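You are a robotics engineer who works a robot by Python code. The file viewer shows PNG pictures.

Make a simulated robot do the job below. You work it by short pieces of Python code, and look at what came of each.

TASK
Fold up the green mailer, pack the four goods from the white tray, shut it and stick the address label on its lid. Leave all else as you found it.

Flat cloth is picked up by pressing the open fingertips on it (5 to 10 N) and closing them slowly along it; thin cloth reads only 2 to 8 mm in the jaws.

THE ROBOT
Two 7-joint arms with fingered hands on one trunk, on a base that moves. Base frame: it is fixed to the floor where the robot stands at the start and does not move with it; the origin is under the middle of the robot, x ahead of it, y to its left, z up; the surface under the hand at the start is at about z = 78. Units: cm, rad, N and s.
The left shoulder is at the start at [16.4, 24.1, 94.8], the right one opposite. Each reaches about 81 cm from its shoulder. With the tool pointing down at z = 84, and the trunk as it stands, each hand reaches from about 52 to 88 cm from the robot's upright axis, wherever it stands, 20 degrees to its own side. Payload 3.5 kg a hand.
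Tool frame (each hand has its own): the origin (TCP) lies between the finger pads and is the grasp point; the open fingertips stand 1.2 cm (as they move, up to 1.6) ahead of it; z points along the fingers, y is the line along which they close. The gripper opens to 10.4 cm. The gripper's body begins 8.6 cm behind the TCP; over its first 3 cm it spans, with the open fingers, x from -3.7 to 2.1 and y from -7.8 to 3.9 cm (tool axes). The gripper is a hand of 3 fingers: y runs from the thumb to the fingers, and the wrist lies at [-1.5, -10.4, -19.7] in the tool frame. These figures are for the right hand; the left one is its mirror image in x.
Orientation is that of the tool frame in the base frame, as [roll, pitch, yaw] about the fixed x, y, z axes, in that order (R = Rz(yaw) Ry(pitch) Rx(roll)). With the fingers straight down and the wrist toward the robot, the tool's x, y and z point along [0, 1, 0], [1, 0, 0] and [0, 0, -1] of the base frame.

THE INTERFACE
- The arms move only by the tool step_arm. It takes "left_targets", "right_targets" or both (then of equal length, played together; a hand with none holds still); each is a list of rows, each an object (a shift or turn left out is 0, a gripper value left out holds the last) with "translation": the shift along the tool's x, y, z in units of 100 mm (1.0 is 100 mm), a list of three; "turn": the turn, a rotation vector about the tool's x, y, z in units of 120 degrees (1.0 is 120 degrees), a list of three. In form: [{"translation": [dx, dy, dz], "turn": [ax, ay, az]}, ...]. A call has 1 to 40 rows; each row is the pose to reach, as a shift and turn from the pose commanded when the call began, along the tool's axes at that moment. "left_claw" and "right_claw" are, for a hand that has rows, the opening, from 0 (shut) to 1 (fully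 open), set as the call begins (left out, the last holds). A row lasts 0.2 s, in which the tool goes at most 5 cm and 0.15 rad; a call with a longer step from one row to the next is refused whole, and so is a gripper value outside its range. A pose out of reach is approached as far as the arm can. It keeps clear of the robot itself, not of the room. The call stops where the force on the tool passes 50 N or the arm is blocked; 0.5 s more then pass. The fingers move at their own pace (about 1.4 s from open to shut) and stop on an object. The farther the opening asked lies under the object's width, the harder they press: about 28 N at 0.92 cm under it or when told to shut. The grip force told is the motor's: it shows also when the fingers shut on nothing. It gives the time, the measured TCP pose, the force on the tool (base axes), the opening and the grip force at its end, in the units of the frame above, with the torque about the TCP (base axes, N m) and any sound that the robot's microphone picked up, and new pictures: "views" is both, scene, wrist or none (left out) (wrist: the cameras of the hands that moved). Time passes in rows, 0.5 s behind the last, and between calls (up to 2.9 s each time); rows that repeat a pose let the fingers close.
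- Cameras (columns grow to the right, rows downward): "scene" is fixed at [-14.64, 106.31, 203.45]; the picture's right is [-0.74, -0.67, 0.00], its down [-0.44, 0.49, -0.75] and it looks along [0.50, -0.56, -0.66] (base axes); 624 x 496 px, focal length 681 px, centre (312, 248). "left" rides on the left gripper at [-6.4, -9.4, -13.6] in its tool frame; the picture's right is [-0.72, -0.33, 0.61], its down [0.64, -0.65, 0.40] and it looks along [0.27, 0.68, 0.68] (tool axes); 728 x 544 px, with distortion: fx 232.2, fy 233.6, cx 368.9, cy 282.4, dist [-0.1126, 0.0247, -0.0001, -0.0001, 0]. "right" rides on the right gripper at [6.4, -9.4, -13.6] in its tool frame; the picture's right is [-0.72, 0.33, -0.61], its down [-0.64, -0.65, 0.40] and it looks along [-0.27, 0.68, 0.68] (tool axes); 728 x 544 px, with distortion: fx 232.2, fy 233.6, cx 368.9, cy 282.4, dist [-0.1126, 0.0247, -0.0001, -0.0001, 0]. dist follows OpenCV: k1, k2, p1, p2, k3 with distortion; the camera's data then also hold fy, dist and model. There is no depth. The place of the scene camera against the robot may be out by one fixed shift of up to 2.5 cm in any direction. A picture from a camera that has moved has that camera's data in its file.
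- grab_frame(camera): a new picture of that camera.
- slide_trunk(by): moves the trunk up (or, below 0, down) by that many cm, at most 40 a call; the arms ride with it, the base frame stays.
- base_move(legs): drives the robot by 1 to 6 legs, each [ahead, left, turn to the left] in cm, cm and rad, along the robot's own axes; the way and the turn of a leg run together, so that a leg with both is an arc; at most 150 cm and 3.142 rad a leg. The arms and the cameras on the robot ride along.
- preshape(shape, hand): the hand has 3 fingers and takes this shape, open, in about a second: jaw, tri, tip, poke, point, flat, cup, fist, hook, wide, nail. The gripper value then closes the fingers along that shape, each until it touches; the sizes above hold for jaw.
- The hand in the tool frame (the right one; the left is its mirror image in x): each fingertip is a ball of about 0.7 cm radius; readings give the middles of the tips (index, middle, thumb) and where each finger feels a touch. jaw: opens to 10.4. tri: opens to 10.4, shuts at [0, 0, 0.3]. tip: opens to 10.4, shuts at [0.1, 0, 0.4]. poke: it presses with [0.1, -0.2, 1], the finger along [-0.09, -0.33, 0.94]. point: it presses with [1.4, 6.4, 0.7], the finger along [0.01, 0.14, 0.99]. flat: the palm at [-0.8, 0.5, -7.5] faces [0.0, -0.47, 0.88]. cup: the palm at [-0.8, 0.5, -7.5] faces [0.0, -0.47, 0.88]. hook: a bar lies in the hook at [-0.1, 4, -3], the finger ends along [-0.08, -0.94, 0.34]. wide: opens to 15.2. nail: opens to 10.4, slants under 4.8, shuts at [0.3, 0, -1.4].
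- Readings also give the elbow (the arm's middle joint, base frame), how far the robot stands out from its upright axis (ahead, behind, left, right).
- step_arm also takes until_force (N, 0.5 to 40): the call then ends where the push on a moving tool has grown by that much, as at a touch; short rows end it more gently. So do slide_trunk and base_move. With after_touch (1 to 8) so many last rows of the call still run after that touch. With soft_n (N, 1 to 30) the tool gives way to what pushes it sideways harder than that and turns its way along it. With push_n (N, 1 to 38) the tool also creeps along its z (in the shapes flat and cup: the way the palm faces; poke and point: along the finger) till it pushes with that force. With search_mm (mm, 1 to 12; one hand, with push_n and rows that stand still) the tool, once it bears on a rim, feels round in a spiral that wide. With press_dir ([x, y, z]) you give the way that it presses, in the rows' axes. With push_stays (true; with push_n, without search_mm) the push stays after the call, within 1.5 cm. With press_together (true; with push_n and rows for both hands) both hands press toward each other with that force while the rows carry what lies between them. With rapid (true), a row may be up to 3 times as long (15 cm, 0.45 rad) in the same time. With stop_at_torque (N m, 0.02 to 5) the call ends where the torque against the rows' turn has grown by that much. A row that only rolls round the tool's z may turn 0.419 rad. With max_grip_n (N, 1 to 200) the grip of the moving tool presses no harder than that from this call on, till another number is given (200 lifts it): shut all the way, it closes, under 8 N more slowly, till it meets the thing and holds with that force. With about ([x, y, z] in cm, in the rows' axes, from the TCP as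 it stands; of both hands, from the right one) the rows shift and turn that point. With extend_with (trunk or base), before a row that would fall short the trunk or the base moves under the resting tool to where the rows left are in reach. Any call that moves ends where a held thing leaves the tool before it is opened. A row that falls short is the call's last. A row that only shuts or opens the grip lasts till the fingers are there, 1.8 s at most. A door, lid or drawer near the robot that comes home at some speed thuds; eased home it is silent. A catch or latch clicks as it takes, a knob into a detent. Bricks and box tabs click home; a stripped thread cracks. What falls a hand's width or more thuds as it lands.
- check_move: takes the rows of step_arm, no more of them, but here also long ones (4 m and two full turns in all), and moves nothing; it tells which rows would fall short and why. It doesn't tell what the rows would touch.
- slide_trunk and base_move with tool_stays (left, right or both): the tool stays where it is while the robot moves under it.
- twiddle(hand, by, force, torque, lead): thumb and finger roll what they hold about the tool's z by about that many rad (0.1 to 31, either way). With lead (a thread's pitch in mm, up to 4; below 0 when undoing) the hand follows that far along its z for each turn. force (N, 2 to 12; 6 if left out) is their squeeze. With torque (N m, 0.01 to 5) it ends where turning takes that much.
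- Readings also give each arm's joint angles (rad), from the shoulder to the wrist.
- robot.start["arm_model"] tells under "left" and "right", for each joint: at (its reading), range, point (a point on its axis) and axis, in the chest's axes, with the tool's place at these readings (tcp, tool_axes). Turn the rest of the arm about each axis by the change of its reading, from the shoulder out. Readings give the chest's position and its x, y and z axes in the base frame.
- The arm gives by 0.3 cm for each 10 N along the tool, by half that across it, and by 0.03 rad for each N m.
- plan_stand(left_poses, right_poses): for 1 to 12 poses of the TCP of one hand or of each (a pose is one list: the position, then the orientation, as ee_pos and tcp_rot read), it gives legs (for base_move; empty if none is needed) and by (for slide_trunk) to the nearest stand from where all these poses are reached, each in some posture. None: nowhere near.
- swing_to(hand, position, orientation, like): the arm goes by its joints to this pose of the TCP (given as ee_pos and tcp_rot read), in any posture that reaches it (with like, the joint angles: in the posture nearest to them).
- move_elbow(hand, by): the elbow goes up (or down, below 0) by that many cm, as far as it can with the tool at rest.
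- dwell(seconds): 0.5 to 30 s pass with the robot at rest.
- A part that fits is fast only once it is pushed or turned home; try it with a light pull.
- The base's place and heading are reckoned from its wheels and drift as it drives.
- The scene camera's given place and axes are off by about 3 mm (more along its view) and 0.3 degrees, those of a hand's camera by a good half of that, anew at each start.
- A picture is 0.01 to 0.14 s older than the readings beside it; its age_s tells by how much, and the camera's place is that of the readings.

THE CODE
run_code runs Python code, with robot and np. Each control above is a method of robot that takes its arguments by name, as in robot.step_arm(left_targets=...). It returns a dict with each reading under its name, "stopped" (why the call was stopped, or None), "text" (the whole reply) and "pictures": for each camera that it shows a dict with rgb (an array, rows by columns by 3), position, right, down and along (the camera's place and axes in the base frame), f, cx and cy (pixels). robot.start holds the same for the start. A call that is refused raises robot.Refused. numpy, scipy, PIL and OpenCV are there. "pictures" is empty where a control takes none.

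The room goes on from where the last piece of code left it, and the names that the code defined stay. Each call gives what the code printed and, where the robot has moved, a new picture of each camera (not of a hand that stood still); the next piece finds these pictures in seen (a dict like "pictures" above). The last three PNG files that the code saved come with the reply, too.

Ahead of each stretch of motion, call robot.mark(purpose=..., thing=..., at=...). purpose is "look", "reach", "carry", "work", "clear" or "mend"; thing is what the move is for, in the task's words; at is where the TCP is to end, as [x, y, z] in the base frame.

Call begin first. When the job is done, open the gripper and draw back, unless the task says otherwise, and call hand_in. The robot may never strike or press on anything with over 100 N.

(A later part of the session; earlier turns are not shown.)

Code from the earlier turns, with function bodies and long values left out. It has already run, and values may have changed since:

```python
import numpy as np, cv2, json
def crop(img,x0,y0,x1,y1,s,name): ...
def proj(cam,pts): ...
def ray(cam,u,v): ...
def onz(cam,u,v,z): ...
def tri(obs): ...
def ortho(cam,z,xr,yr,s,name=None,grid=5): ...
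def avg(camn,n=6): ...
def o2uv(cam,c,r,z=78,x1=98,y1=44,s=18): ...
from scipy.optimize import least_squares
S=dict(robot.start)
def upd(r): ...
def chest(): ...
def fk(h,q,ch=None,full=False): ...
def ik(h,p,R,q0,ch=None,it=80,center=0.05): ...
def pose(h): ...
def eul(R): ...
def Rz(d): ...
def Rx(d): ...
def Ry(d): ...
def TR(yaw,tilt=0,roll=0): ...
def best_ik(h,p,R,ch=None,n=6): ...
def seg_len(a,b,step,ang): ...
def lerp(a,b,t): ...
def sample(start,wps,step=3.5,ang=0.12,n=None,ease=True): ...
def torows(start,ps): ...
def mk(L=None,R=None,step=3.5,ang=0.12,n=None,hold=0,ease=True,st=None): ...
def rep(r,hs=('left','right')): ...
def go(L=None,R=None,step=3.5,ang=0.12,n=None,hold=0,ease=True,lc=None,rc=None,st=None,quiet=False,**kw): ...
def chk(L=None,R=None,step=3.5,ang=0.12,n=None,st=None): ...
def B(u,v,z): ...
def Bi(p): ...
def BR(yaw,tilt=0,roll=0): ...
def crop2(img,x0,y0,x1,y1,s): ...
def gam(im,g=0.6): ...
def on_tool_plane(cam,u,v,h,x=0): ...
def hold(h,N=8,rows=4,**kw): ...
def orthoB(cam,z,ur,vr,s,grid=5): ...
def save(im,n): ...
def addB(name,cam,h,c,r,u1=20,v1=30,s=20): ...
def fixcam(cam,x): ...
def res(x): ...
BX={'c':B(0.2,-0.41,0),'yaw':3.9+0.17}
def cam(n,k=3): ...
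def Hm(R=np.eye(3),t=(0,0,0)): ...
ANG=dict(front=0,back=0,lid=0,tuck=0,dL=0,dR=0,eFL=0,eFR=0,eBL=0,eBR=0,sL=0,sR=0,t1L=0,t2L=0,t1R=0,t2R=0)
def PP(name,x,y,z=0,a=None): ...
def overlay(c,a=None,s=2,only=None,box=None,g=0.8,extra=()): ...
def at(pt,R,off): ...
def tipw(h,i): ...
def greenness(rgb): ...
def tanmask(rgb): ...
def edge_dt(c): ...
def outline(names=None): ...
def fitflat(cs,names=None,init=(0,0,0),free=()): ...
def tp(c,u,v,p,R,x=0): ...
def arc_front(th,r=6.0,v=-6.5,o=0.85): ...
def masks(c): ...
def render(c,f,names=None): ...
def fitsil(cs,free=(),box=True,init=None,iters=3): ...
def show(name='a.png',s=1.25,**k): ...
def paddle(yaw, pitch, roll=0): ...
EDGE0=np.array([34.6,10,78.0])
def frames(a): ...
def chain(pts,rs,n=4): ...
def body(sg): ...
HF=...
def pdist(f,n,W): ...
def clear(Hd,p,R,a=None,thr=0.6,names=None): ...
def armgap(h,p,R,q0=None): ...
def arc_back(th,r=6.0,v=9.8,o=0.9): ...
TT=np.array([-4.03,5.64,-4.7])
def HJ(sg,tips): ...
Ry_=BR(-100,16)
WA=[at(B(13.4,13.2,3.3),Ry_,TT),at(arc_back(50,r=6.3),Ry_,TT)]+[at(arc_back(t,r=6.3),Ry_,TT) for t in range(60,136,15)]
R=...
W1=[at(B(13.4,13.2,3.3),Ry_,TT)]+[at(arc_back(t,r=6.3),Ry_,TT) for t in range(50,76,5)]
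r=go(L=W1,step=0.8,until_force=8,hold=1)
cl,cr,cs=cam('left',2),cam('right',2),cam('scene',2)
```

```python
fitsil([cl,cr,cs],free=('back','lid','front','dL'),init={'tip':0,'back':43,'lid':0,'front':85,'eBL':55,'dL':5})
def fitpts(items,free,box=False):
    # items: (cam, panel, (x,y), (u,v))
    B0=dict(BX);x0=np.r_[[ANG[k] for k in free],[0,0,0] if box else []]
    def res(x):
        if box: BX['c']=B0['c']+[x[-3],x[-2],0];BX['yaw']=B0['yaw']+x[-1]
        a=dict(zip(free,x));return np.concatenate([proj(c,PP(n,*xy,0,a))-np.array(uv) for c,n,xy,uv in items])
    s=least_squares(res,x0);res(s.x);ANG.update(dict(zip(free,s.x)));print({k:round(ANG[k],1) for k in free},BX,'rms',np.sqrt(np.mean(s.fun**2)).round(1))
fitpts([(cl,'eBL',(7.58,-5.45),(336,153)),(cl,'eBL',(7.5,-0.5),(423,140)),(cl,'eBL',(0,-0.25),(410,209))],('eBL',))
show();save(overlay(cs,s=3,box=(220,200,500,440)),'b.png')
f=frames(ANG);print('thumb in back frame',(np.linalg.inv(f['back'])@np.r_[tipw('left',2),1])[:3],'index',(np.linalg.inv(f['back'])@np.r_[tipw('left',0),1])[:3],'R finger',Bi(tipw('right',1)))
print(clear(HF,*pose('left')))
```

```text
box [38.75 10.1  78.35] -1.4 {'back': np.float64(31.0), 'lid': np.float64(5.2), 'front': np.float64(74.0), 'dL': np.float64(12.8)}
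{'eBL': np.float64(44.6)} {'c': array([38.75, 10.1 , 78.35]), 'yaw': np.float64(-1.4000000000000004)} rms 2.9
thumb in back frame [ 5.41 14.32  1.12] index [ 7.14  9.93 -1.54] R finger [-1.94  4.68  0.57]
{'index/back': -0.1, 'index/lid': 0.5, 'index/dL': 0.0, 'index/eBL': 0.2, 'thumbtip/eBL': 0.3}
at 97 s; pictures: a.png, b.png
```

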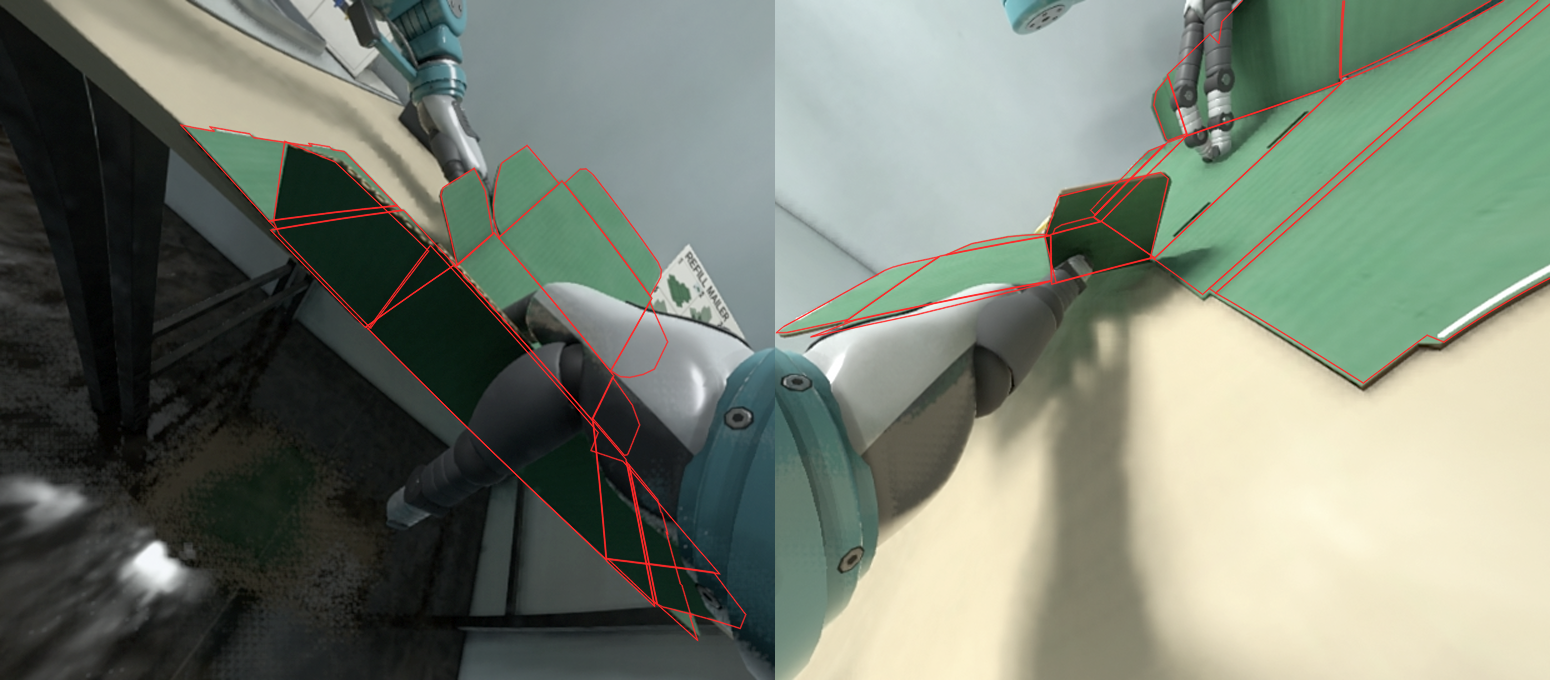

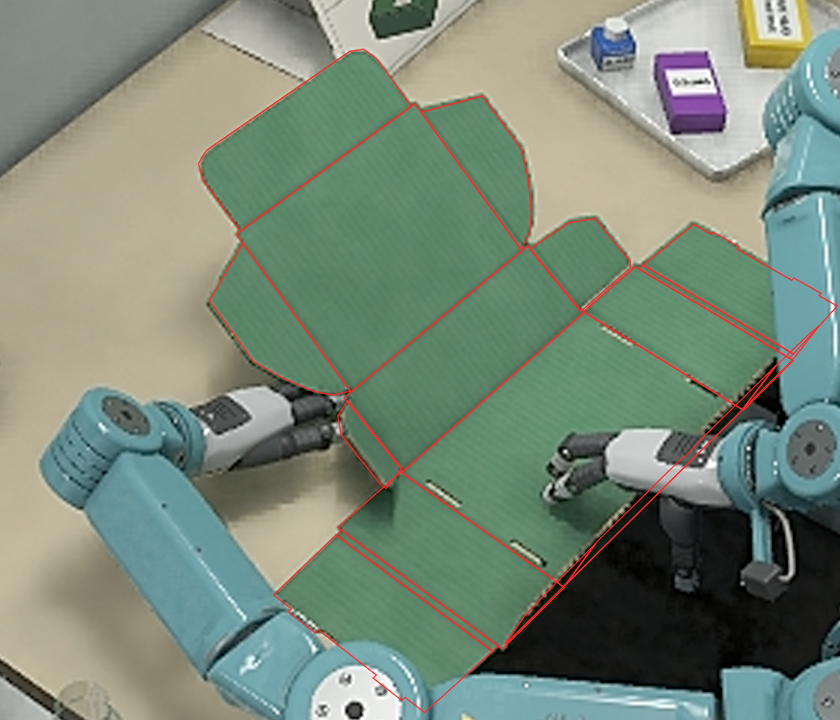

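```python
HF['index']=chain([[-1.08,9.57,-2.47],[-0.95,6.5,-4.5],[-0.9,3.5,-7]],[.75,.95,1.15]);HF['middle']=chain([[1.11,10.56,-1.85],[1.1,6.3,-5.6],[1.3,3.8,-7.4]],[.75,1.0,1.15])
IT=np.array([-1.08,9.57,-2.47])
def contact_theta(Hd,p,R,a,names=('back','lid','dL')):
    for th in np.arange(150,0,-2.):
        c_=clear(Hd,p,R,{**a,'back':th},thr=0.0,names=names);c_={k:v for k,v in c_.items() if 'table' not in k}
        if c_: return th,c_
    return None,None
a0={'tip':0,'lid':4,'dL':6,'eBL':25}
print(Bi(tipw('left',0)),Bi(tipw('left',2)))
for th,rr,yaw,o in[(38,8.5,-96,1.6),(50,9.0,-100,1.4),(65,9.0,-104,1.1),(80,8.8,-106,0.9),(95,8.5,-106,0.9),(110,8.2,-106,.9),(122,7.8,-106,.9),(135,7.5,-106,.9)]:
    p,R=at(arc_back(th,r=rr,v=9.9,o=o),BR(yaw,16),IT)
    Hn={k:v for k,v in HF.items() if k in('index','middle','palm','thumb','thumbtip')}
    print(th,clear(Hn,p,R,{**a0,'back':th},names=('back','lid','dL','eBL')),(np.linalg.inv(frames({**ANG,'back':th})['back'])@np.r_[p+R@TT,1])[:3],armgap('left',p,R))
```

```text
[14.84  9.93  2.27] [11.99 14.32  3.66]
38 {'palm/dL': 0.1, 'index/dL': 0.0, 'thumbtip/eBL': -0.2} [ 7.2  14.58  0.76] ik 0.0 el [32. 43. 92.] wr [60. 43. 93.] bottle 8.8
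50 {'palm/dL': 0.3, 'index/lid': 0.6, 'index/dL': 0.5, 'thumbtip/dL': 0.3} [ 8.44 14.74  0.92] ik 0.0 el [33. 41. 94.] wr [61. 43. 95.] bottle 10.8
65 {'index/lid': 0.3, 'index/dL': 0.4, 'thumbtip/dL': -0.1} [ 9.2  14.88  0.98] ik 0.0 el [33. 42. 94.] wr [61. 42. 97.] bottle 10.6
80 {'index/lid': 0.1, 'index/dL': 0.3, 'thumbtip/dL': -0.3} [ 9.56 14.94  0.88] ik 0.0 el [32. 45. 93.] wr [59. 42. 98.] bottle 9.1
95 {'index/lid': 0.1, 'index/dL': 0.4, 'thumbtip/dL': -0.5} [ 9.7  14.94  0.63] ik 0.0 el [30. 48. 92.] wr [57. 42. 98.] bottle 7.6
110 {'index/back': 0.4, 'index/lid': 0.1, 'index/dL': 0.4, 'thumbtip/dL': -0.4} [ 9.75 14.94  0.26] ik 0.0 el [28. 50. 91.] wr [55. 42. 97.] bottle 6.8
122 {'index/back': 0.1, 'index/lid': 0.1, 'index/dL': 0.4, 'thumbtip/dL': -0.1} [ 9.56 14.94 -0.08] ik 0.0 el [27. 51. 91.] wr [53. 42. 96.] bottle 6.3
135 {'index/back': 0.0, 'index/lid': 0.0, 'index/dL': 0.4, 'thumbtip/dL': 0.3} [ 9.4  14.94 -0.5 ] ik 0.0 el [26. 52. 90.] wr [52. 42. 95.] bottle 5.9
at 97 s; pictures: none, as the robot has not moved
```

```python
W1=[at(arc_back(th,r=rr,v=9.9,o=o),BR(yaw,16),IT) for th,rr,yaw,o in[(38,8.4,-96,1.6),(44,8.8,-98,1.5),(50,8.9,-100,1.4),(57,8.8,-102,1.25),(65,8.6,-104,1.1),(72,8.4,-105,1.0),(80,8.2,-106,0.9),(88,8.0,-106,0.9)]]
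r=robot.check_move(**mk(L=W1,step=0.8));print(r['text'][:150])
r=go(L=W1,step=0.6,until_force=8,hold=1);rep(r,['right'])
cl,cr,cs=cam('left',2),cam('right',2),cam('scene',2)
fitsil([cl,cr,cs],free=('back','lid'),init={'tip':0,'back':80,'lid':4,'front':78,'eBL':25,'dL':5});show();save(overlay(cs,s=3,box=(220,170,500,440)),'b.png')
```

```text
every row is in reach
left fingertips at the last pose, as now bent (base frame): [[48.3, 19.9, 86.3], [50.0, 18.1, 86.2], [46.7, 24.9, 87.7]]
t 101.9 stopped: None
  left [51.94, 27.56, 81.71] rot [2.867, 0.002, -0.295] F [3.0, 0.7, -1.9] T [0.06, 0.08, 0.28] op 9.59 grip 0.1 elb [30.83, 46.27, 92.07]
     tips [[-1.1, 9.59, -2.52], [1.11, 10.6, -1.92], [-4.09, 5.63, -4.67]] q [1.812, 0.592, -1.065, 0.927, 2.143, -1.738, -1.398]
   left_touch : [[-1.63, 10.32, -2.47], None, [-3.25, 5.28, -5.24]]
   right_still pressing with : 30
   right_touch : [None, [-0.97, 6.18, 1.22], None]
   left joints allow a turn about the tool's z of : [0.349, -4.189]
t 101.9 stopped: None
  right [30.94, 15.35, 78.14] rot [2.94, 0.005, 1.679] F [-1.8, -7.9, 30.6] T [-0.1, -1.96, -0.5] op 10.22 grip 0.1 elb [32.03, -9.18, 104.43]
     tips [[0.57, 5.69, 0.26], [-1.06, 5.96, 0.41], [-0.01, -6.04, 0.15]] q [2.316, -0.147, -1.724, 2.194, -2.084, 1.738, -0.909]
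   left_touch : [[-1.63, 10.32, -2.47], None, [-3.25, 5.28, -5.24]]
   right_still pressing with : 30
   right_touch : [None, [-0.97, 6.18, 1.22], None]
   left joints allow a turn about the tool's z of : [0.349, -4.189]
box [38.65 10.1  78.35] -1.4 {'back': np.float64(83.8), 'lid': np.float64(6.0)}
at 102 s; pictures: scene, left, a.png, b.png
```

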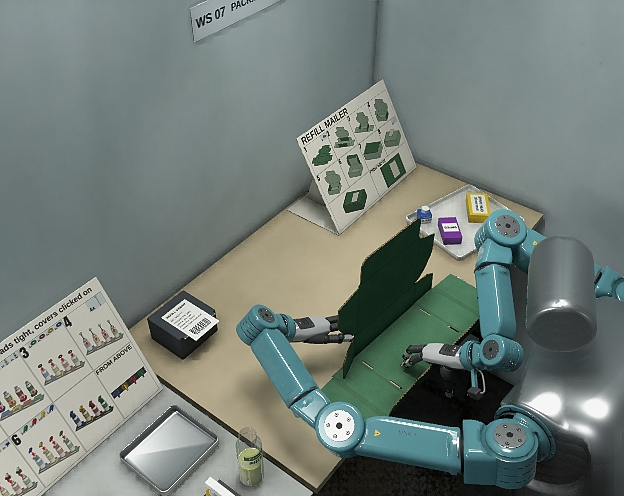

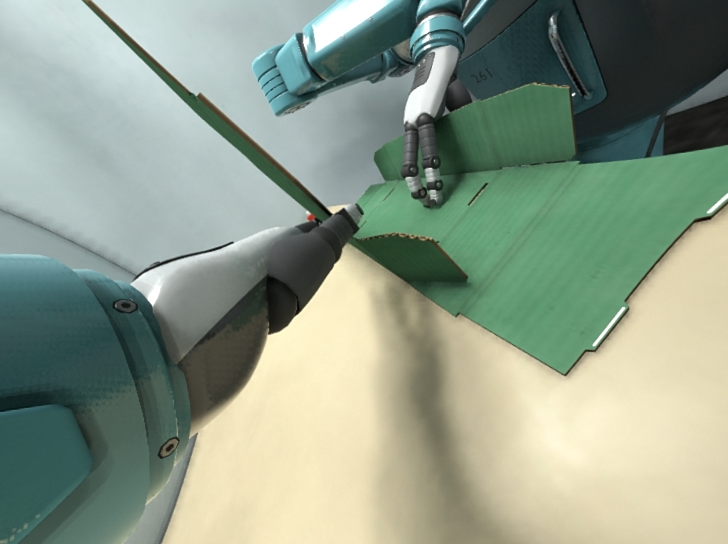

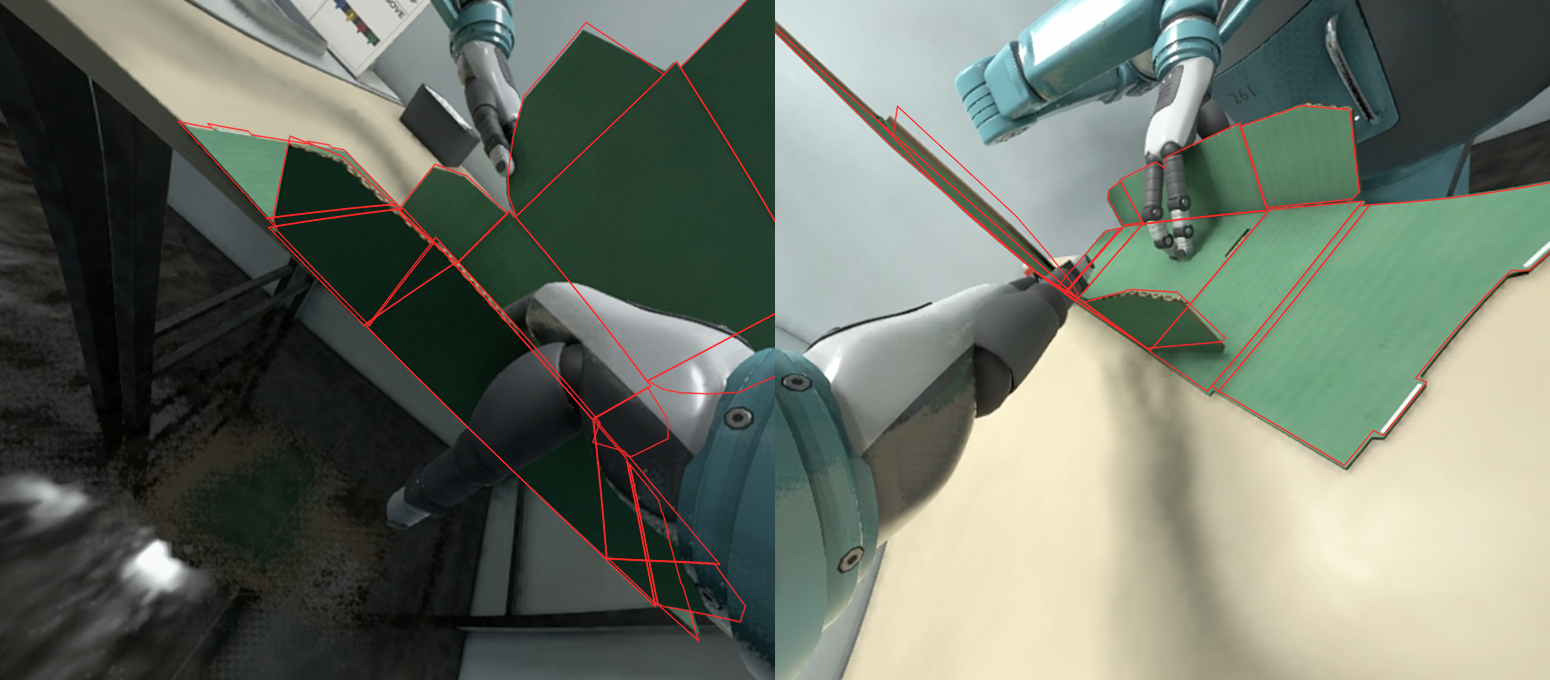

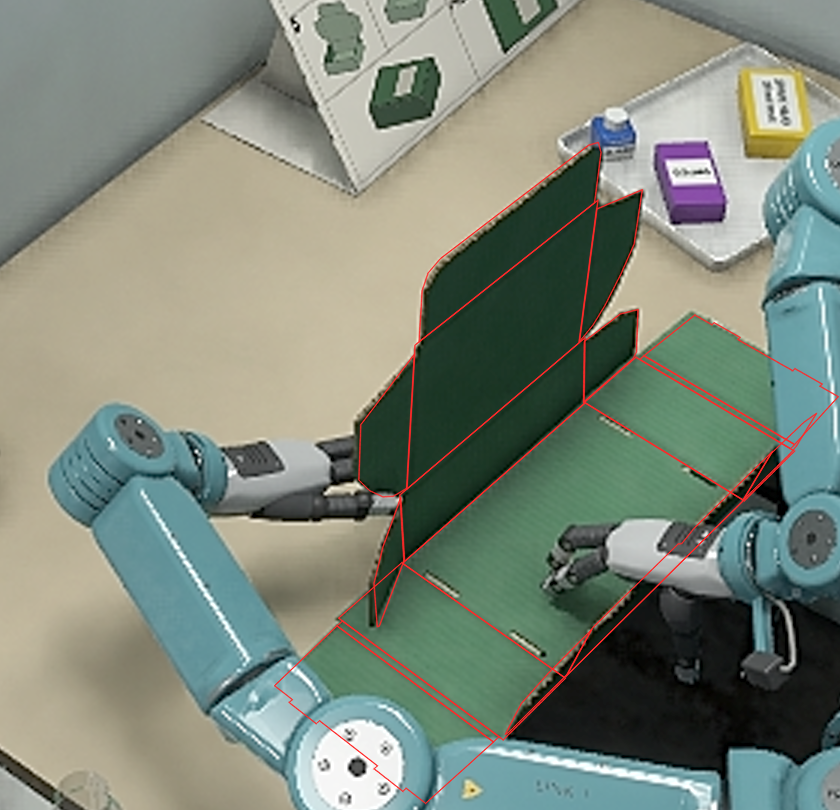

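```python
def armclear(h,q,a,names=('lid','tuck','dL','dR')):
    pts=fk(h,q,None,True)[2];f=frames({**ANG,**a});o=[]
    for A_,B_,r0,r1 in[(pts[3],pts[5],5.0,4.0),(pts[1],pts[3],5,5)]:
        o.append(min(pdist(f,n,A_+(B_-A_)*t)[0]-(r0+(r1-r0)*t) for n in names for t in np.linspace(0,1,15)))
    return np.round(o,1)
q=np.array(S['right_joint angles']);p,R=fk('right',q)
def swivel(h,q,d):
    p,R=fk(h,q);pp,RR,pts,axs=fk(h,q,None,True);J=np.vstack([np.cross(axs,pp-pts).T/30,axs.T]);n=np.linalg.svd(J)[2][-1]
    if (fk(h,q+n*0.01,None,True)[2][3][2]-pts[3][2])<0:n=-n
    return ik(h,p,R,q+n*d,center=0,it=15)[0]
for i in range(9):
    print(np.round(fk('right',q,None,True)[2][3]),q,[armclear('right',q,{'back':t,'lid':4})[0] for t in(120,127,135)])
    q=swivel('right',q,-0.17)
```

```text
[ 32.  -9. 105.] [ 2.32 -0.15 -1.72  2.19 -2.08  1.74 -0.91] [np.float64(-0.2), np.float64(-2.4), np.float64(-2.7)]
[ 33. -10. 102.] [ 2.21 -0.13 -1.68  2.19 -2.14  1.83 -0.97] [np.float64(-0.1), np.float64(-2.5), np.float64(-3.7)]
[ 33. -10.  99.] [ 2.11 -0.13 -1.63  2.19 -2.21  1.92 -1.03] [np.float64(0.3), np.float64(-2.0), np.float64(-4.4)]
[ 34. -10.  96.] [ 2.01 -0.12 -1.58  2.19 -2.28  2.   -1.1 ] [np.float64(-1.3), np.float64(-1.8), np.float64(-4.2)]
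[ 34. -10.  96.] [ 2.   -0.12 -1.58  2.19 -2.29  2.01 -1.11] [np.float64(-1.4), np.float64(-2.0), np.float64(-4.1)]
[ 34. -10.  96.] [ 2.   -0.12 -1.58  2.19 -2.29  2.01 -1.11] [np.float64(-1.4), np.float64(-2.0), np.float64(-4.1)]
[ 34. -10.  96.] [ 2.   -0.12 -1.58  2.19 -2.29  2.01 -1.11] [np.float64(-1.5), np.float64(-2.1), np.float64(-4.0)]
[ 34. -10.  96.] [ 1.99 -0.12 -1.57  2.19 -2.3   2.01 -1.12] [np.float64(-1.5), np.float64(-2.2), np.float64(-4.0)]
[ 34. -10.  96.] [ 1.99 -0.12 -1.57  2.19 -2.3   2.01 -1.12] [np.float64(-1.5), np.float64(-2.2), np.float64(-4.0)]
at 102 s; pictures: none, as the robot has not moved
```

```python
W2=[at(arc_back(th,r=8.0-(th-88)/47*0.9,v=9.7,o=0.85),BR(-106,16),IT) for th in range(92,139,5)]
r=go(L=W2,step=0.6,until_force=8,hold=2);rep(r,['right'])
cl,cr,cs=cam('left',2),cam('right',2),cam('scene',2)
fitsil([cl,cs],free=('back','lid','eBL'),init={'back':128,'lid':0,'eBL':8,'dL':2});show();save(overlay(cs,s=3,box=(250,220,530,440)),'b.png')
```

```text
t 103.6 stopped: stopped in row 5 (left hand): the force on the tool changed by as much as was asked; the commanded pose now lies on the row's line, as far along as the tool got
  left [50.43, 27.27, 81.31] rot [2.842, 0.005, -0.287] F [5.5, -1.7, 1.8] T [-0.08, 0.42, 0.64] op 9.59 grip 0.0 elb [29.71, 48.1, 91.26]
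     tips [[-1.08, 9.72, -2.59], [1.11, 10.6, -1.92], [-4.0, 5.52, -4.75]] q [1.772, 0.66, -1.07, 1.051, 2.19, -1.684, -1.36]
   left_touch : [[-1.4, 10.33, -2.42], None, [-3.3, 5.64, -5.24]]
   right_still pressing with : 30
   right_touch : [None, [-0.87, 6.22, 1.09], None]
   left joints allow a turn about the tool's z of : [0.524, -4.538]
   stopped in row 5 (left hand) : the force on the tool changed by as much as was asked; the commanded pose now lies on the row's line, as far along as the tool got
t 103.6 stopped: stopped in row 5 (left hand): the force on the tool changed by as much as was asked; the commanded pose now lies on the row's line, as far along as the tool got
  right [30.97, 15.33, 78.14] rot [2.942, 0.003, 1.682] F [-2.3, -9.2, 30.2] T [-0.06, -1.97, -0.52] op 10.22 grip 0.1 elb [32.03, -9.18, 104.43]
     tips [[0.57, 5.69, 0.26], [-1.06, 5.96, 0.41], [-0.01, -6.04, 0.15]] q [2.316, -0.147, -1.724, 2.192, -2.084, 1.737, -0.909]
   left_touch : [[-1.4, 10.33, -2.42], None, [-3.3, 5.64, -5.24]]
   right_still pressing with : 30
   right_touch : [None, [-0.87, 6.22, 1.09], None]
   left joints allow a turn about the tool's z of : [0.524, -4.538]
   stopped in row 5 (left hand) : the force on the tool changed by as much as was asked; the commanded pose now lies on the row's line, as far along as the tool got
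Traceback (most recent call last):
  File "code38", line 6, in frames
    f=_frames(a)
  File "code13", line 16, in frames
    f['s'+s]=child(b,(0,W2*sg,0),90*sg,a['s'+s]);f['t1'+s]=child(f['s'+s],(7.4,0,0),0,a['t1'+s]);f['t2'+s]=child(f['t1'+s],(0.63,0,0),0,a['t2'+s])
             ~~~~~^^^^^^^^^^^^^^^^^^^^^^^^^^^^^^
  File "code13", line 10, in child
    def child(par,t,yaw,ang): return par@Hm(t=t)@Hm(Rz(yaw))@Hm(Ry(-ang))
                                         ~~^^^^^
  File "code13", line 5, in Hm
    M=np.eye(4);M[:3,:3]=R;M[:3,3]=t;return M
                           ~^^^^^^
ValueError: setting an array element with a sequence. The requested array would exceed the maximum number of dimension of 1.
at 104 s; pictures: scene, left
```

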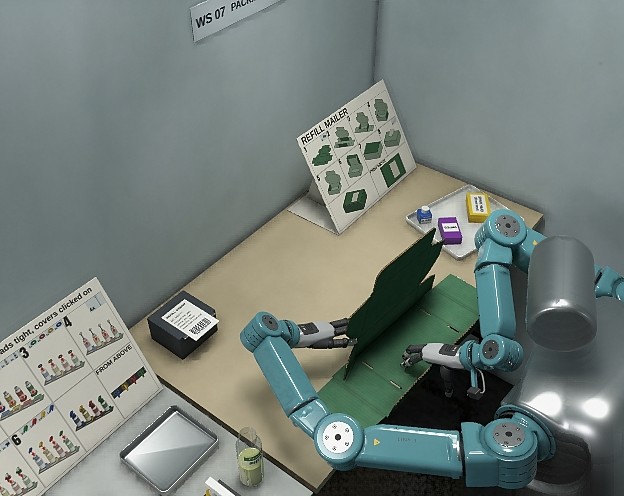

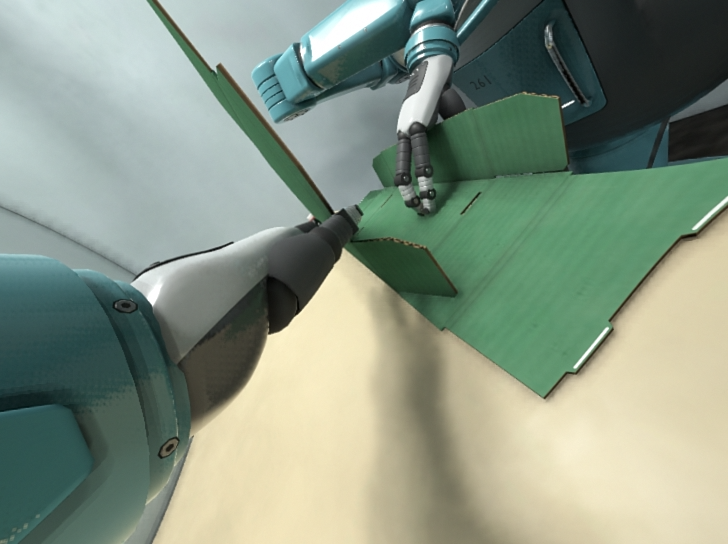

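```python
W2=11.87
fitsil([cl,cs],free=('back','lid','eBL'),init={'back':97,'lid':4,'eBL':25,'dL':2})
p,R=pose('right');r=hold('right',18,rows=4,press_dir=(R.T@[0,0,-1.]).tolist())
WW=[at(arc_back(th,r=rr,v=9.7,o=0.85),BR(-106,16),IT) for th,rr in[(104,8.1),(109,8.35),(114,8.5),(119,8.4),(124,8.1),(129,7.8),(134,7.5),(139,7.3)]]
r=go(L=WW,step=0.5,until_force=9,hold=2);rep(r,['right'])
cl,cr,cs=cam('left',2),cam('right',2),cam('scene',2)
show();save(overlay(cs,s=3,box=(250,220,530,440)),'b.png')
```

```text
box [38.75 10.1  78.35] -1.1 {'back': np.float64(92.0), 'lid': np.float64(7.8), 'eBL': np.float64(27.0)}
t 105.0 stopped: None
  right [31.07, 15.52, 78.45] rot [2.967, 0.002, 1.687] F [-1.5, -5.7, 22.1] T [-0.05, -1.29, -0.36] op 10.17 grip 0.1 elb [32.2, -9.83, 104.62]
     tips [[0.57, 5.69, 0.26], [-1.01, 5.79, 0.47], [-0.01, -6.04, 0.15]] q [2.316, -0.129, -1.709, 2.187, -2.063, 1.719, -0.937]
   left_mean force : [6.77, -0.1, 3.02]
   left_touch : [[-1.63, 10.42, -2.35], None, [-3.47, 5.55, -5.24]]
   right_mean force : [-0.54, -5.96, 22.64]
   right_still pressing with : 18
   right_touch : [None, [-0.96, 5.99, 1.22], None]
   right joints allow a turn about the tool's z of : [4.887, -1.396]
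t 108.7 stopped: None
  left [45.21, 27.96, 78.85] rot [2.85, 0.001, -0.316] F [5.1, 2.4, 6.1] T [-0.65, 0.43, 0.31] op 9.59 grip 0.1 elb [26.25, 52.0, 89.39]
     tips [[-1.22, 9.42, -2.3], [1.11, 10.6, -1.92], [-3.76, 5.7, -4.71]] q [1.637, 0.824, -1.031, 1.375, 2.206, -1.588, -1.302]
   left_mean force : [5.02, 2.24, 5.75]
   left_touch : [[-1.64, 9.96, -2.09], None, [-3.71, 6.35, -5.06]]
   right_mean force : [-7.72, -0.67, 17.15]
   right_still pressing with : 18
   right_touch : [None, [-0.95, 6.25, 1.1], None]
   left joints allow a turn about the tool's z of : [1.745, -4.538]
t 108.7 stopped: None
  right [30.57, 15.71, 78.25] rot [2.978, 0.0, 1.703] F [-7.2, -1.4, 16.9] T [-0.03, -1.08, -0.06] op 10.26 grip 0.1 elb [32.04, -9.59, 104.78]
     tips [[0.57, 5.69, 0.26], [-1.11, 5.96, 0.4], [-0.01, -6.04, 0.15]] q [2.314, -0.129, -1.703, 2.19, -2.059, 1.707, -0.944]
   left_mean force : [5.02, 2.24, 5.75]
   left_touch : [[-1.64, 9.96, -2.09], None, [-3.71, 6.35, -5.06]]
   right_mean force : [-7.72, -0.67, 17.15]
   right_still pressing with : 18
   right_touch : [None, [-0.95, 6.25, 1.1], None]
   left joints allow a turn about the tool's z of : [1.745, -4.538]
at 109 s; pictures: scene, right, left, a.png, b.png
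```

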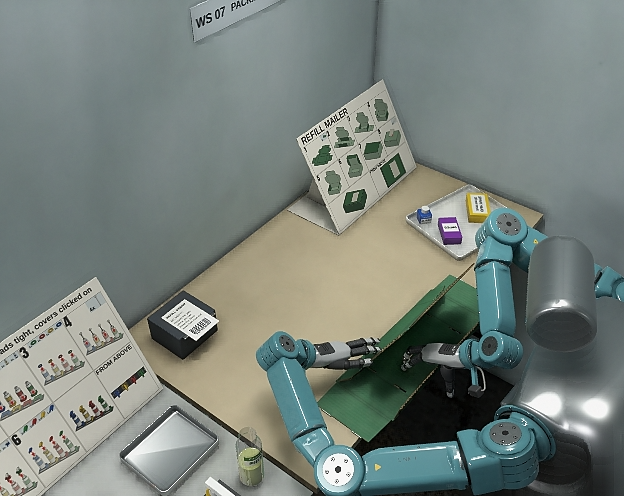

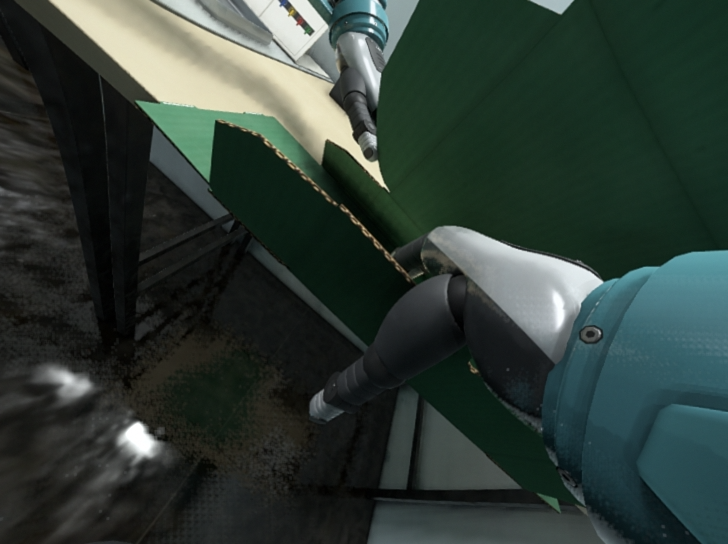

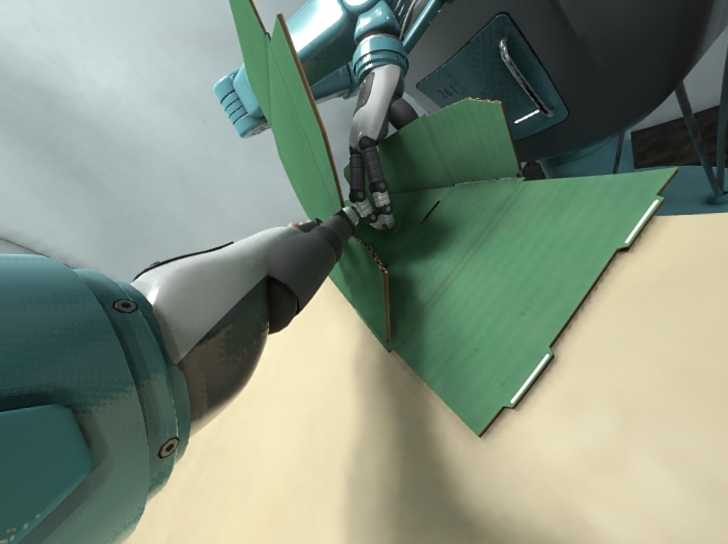

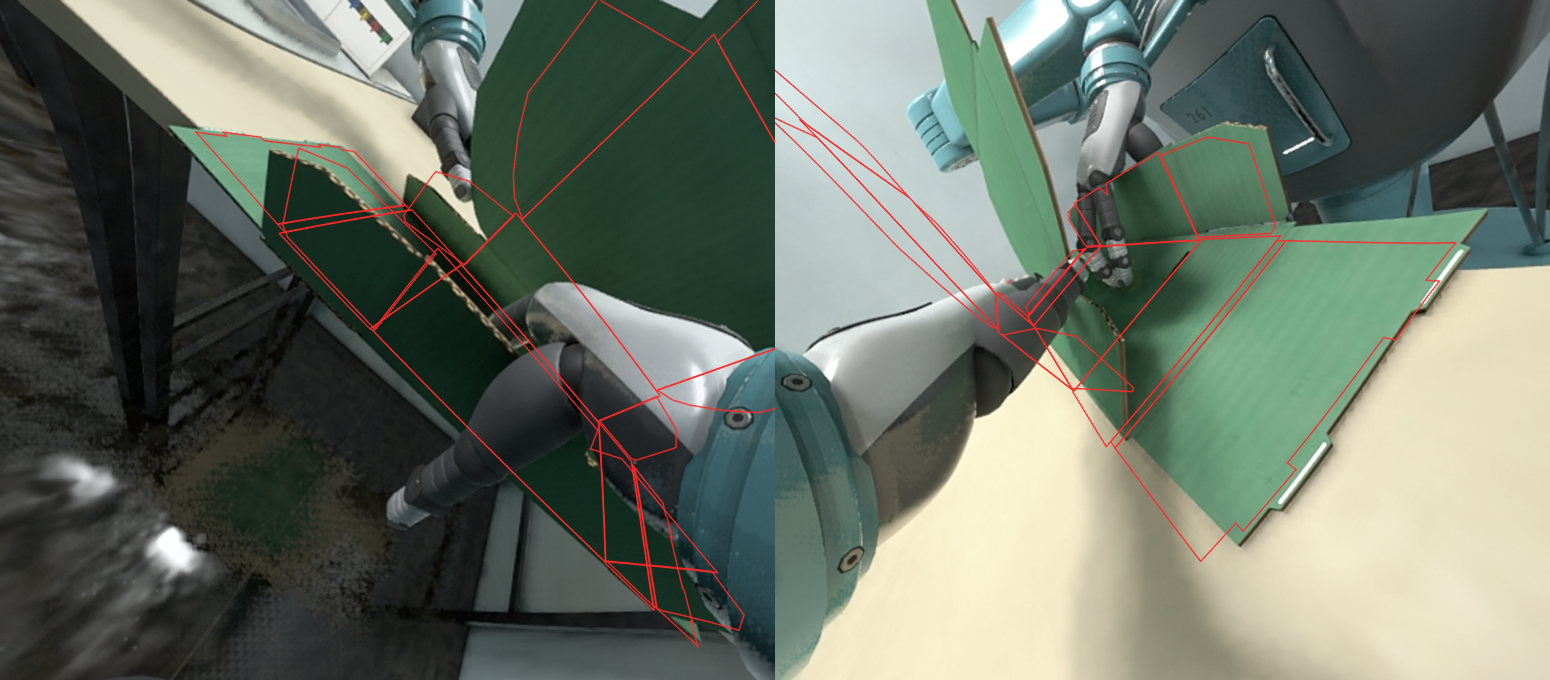

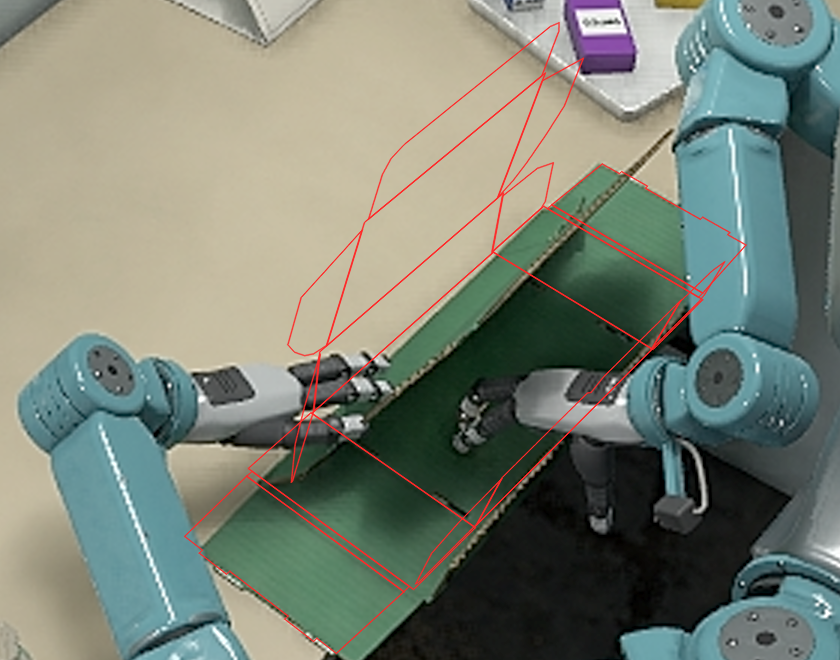

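```python
BX['yaw']+=2
fitsil([cl,cr,cs],free=('back','lid','tuck','front'),init={'back':132,'lid':-12,'eBL':5,'dL':0,'tuck':-3});show();save(overlay(cs,s=3,box=(250,220,530,450)),'b.png')
```

```text
box [37.95 10.45 78.35] 0.5 {'back': np.float64(132.0), 'lid': np.float64(-17.0), 'tuck': np.float64(-1.0), 'front': np.float64(76.8)}
at 109 s; pictures: a.png, b.png
```

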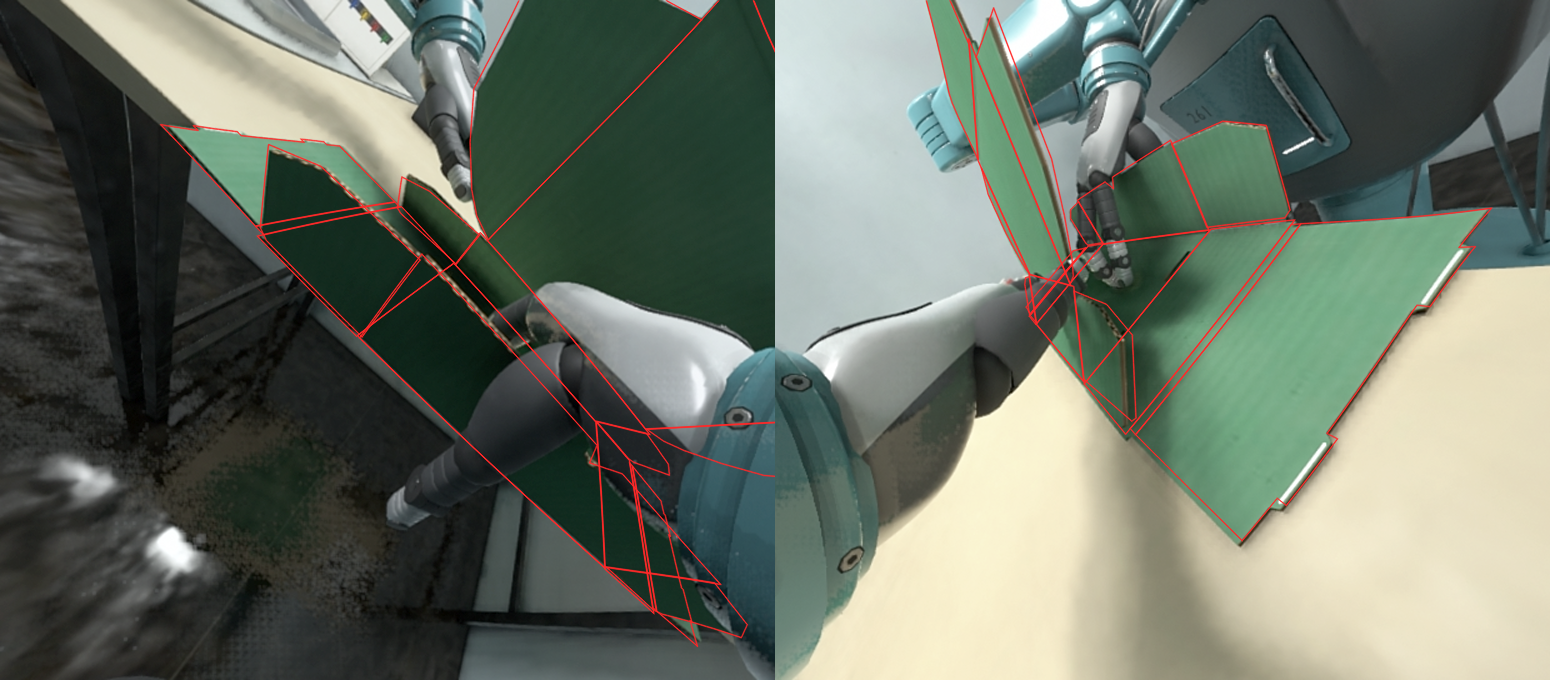

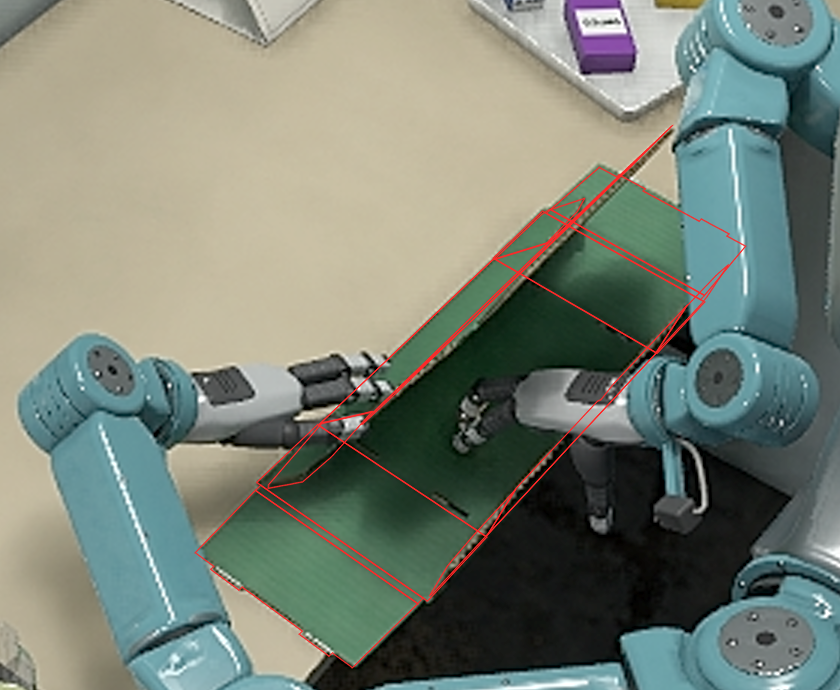

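```python
WB=[at(arc_back(th,r=7.8,v=9.9,o=0.85),BR(-106,16),IT) for th in range(125,68,-11)]
Lp2=(B(14.0,24.5,5.5),BR(-97,16))
for p,R in sample(pose('left'),WB+[Lp2],n=8): print(armgap('left',p,R),clear(HF,p,R,{'back':77,'lid':-8,'eBL':15},names=('back','lid','dL','eBL')))
chk(L=WB+[Lp2])
p,R=pose('right')
RH=[(p+[0,-0.5,9],BR(10,6)),(B(0,-6,8),BR(65,2)),(B(1,-9,2),BR(90,0))]
chk(R=RH+[(B(1,-9,0.5),BR(90,0))])
for p,R in sample(pose('right'),RH,n=10): print(clear(HJ(1,S['right_fingertips']),p,R,{'back':77,'lid':-8}))
```

```text
ik 0.0 el [26. 53. 90.] wr [51. 43. 96.] bottle 5.8 {}
ik 0.0 el [27. 51. 90.] wr [53. 43. 97.] bottle 6.1 {'palm/dL': -0.4, 'middle/back': 0.5, 'middle/lid': 0.3, 'middle/dL': -0.6}
ik 0.0 el [29. 49. 91.] wr [55. 43. 97.] bottle 6.5 {'palm/dL': -0.4, 'index/back': 0.3, 'index/lid': 0.2, 'index/dL': -0.7, 'middle/back': -0.0, 'middle/lid': -0.3, 'middle/dL': -0.2}
ik 0.0 el [30. 47. 92.] wr [58. 43. 97.] bottle 7.4 {'index/back': 0.4, 'index/lid': 0.2, 'index/dL': 0.4}
ik 0.0 el [30. 47. 92.] wr [57. 45. 97.] bottle 6.6 {}
ik 0.0 el [29. 49. 92.] wr [56. 47. 98.] bottle 5.2 {'index/dL': 0.4}
ik 0.0 el [28. 50. 93.] wr [55. 49. 99.] bottle 4.1 {'index/dL': 0.2}
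ik 0.0 el [28. 51. 93.] wr [ 55.  50. 100.] bottle 3.7 {'index/dL': 0.1}
every row is in reach
left fingertips at the last pose, as now bent (base frame): [[49.7, 26.5, 88.1], [51.8, 25.0, 88.0], [47.7, 31.0, 89.5]]
right hand would fall short: row 13, 14, 15, 16 (row 13: joint 7 at its end (1 is at the shoulder); short by 1.2 cm and 0.087 rad; another posture of the arm reaches the last pose; with extend_with the robot looks for a place from which the rows are in reach)
right fingertips at the last pose, as now bent (base frame): [[38.6, 7.2, 77.6], [40.3, 7.4, 77.5], [39.3, -4.6, 77.8]]
{}
{}
{}
{'thumb/front': 0.1}
{}
{}
{}
{}
{}
{}
at 109 s; pictures: scene
```

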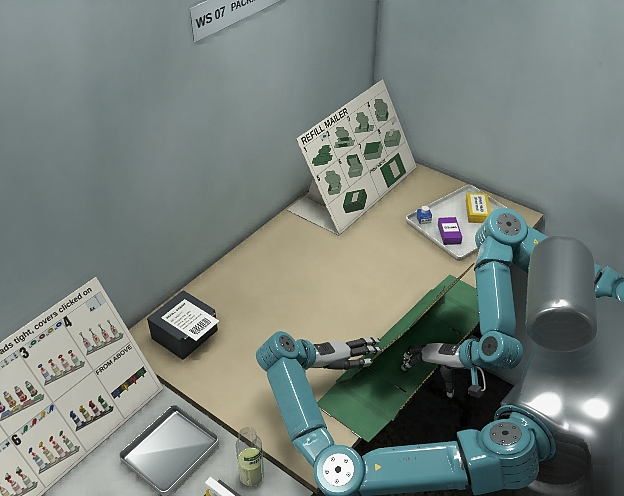

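```python
robot.mark(purpose='clear',thing='green mailer back wall',at=Lp2[0].tolist())
Lp2=(B(14.5,24.5,5.5),BR(-97,16))
r=go(L=WB+[Lp2],step=2.2)
cl,cr,cs=cam('left',2),cam('right',2),cam('scene',2)
fitsil([cl,cr,cs],free=('back','lid','front','eBL'),init={'back':77,'lid':-6,'tuck':0,'eBL':15});show()
tg=(B(1,-9,5),BR(90,0))
q,ep,er,m=ik('right',*tg,[1.8,0.8,-1.28,1.87,-1.73,1.13,0.4],center=0.02);print(q,ep,m,fk('right',q,None,True)[2][3])
p,R=pose('right');up=(p+[0,-0.5,10],BR(10,6));q0=ik('right',*up,S['right_joint angles'],center=0)[0]
for t in np.linspace(0,1,9):
    qq=q0+(q-q0)*t;p_,R_,pts,_=fk('right',qq,None,True);print(Bi(p_),np.round(pts[3]),clear(HJ(1,S['right_fingertips']),p_,R_),armclear('right',qq,{}))
```

```text
t 111.9 stopped: None
  left [52.56, 34.68, 83.53] rot [2.891, -0.008, -0.12] F [0.6, -0.3, -0.3] T [0.02, 0.04, 0.04] op 0.01 grip 0.0 elb [28.58, 50.08, 93.68]
     tips [[-1.22, 9.75, -2.55], [1.11, 10.6, -1.92], [-4.01, 5.64, -4.74]] q [1.852, 0.742, -1.07, 0.929, 2.15, -1.728, -1.365]
   left_touch : [[-1.64, 10.0, -3.11], None, None]
   right_still pressing with : 18
   right_touch : [None, [-1.04, 6.29, 1.12], None]
   left joints allow a turn about the tool's z of : [0.349, -4.189]
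box [37.85 10.45 78.35] 0.7 {'back': np.float64(67.8), 'lid': np.float64(2.8), 'front': np.float64(76.0), 'eBL': np.float64(15.0)}
[ 2.05  0.7  -1.39  1.92 -1.22  1.16  2.76] 1.831026719408895e-14 0.24187799428200574 [ 28.76 -33.7   97.47]
[-7.    4.86  9.95] [ 31. -14. 109.] {} [21.4 21.4]
[-5.59  5.47 10.11] [ 32. -16. 108.] {} [21. 21.]
[-3.26  5.14 10.53] [ 32. -19. 107.] {} [20.6 21.2]
[-0.53  3.56 10.58] [ 32. -22. 105.] {} [19.8 21.8]
[1.84 0.84 9.87] [ 32. -24. 104.] {} [18.7 23. ]
[ 3.17 -2.44  8.44] [ 32. -27. 102.] {} [17.  24.5]
[ 3.17 -5.53  6.74] [ 31. -29. 100.] {} [14.4 26.3]
[ 2.18 -7.79  5.41] [ 30. -31.  99.] {} [12.  28.3]
[ 1. -9.  5.] [ 29. -34.  97.] {} [10.  30.5]
at 112 s; pictures: scene, left, a.png
```

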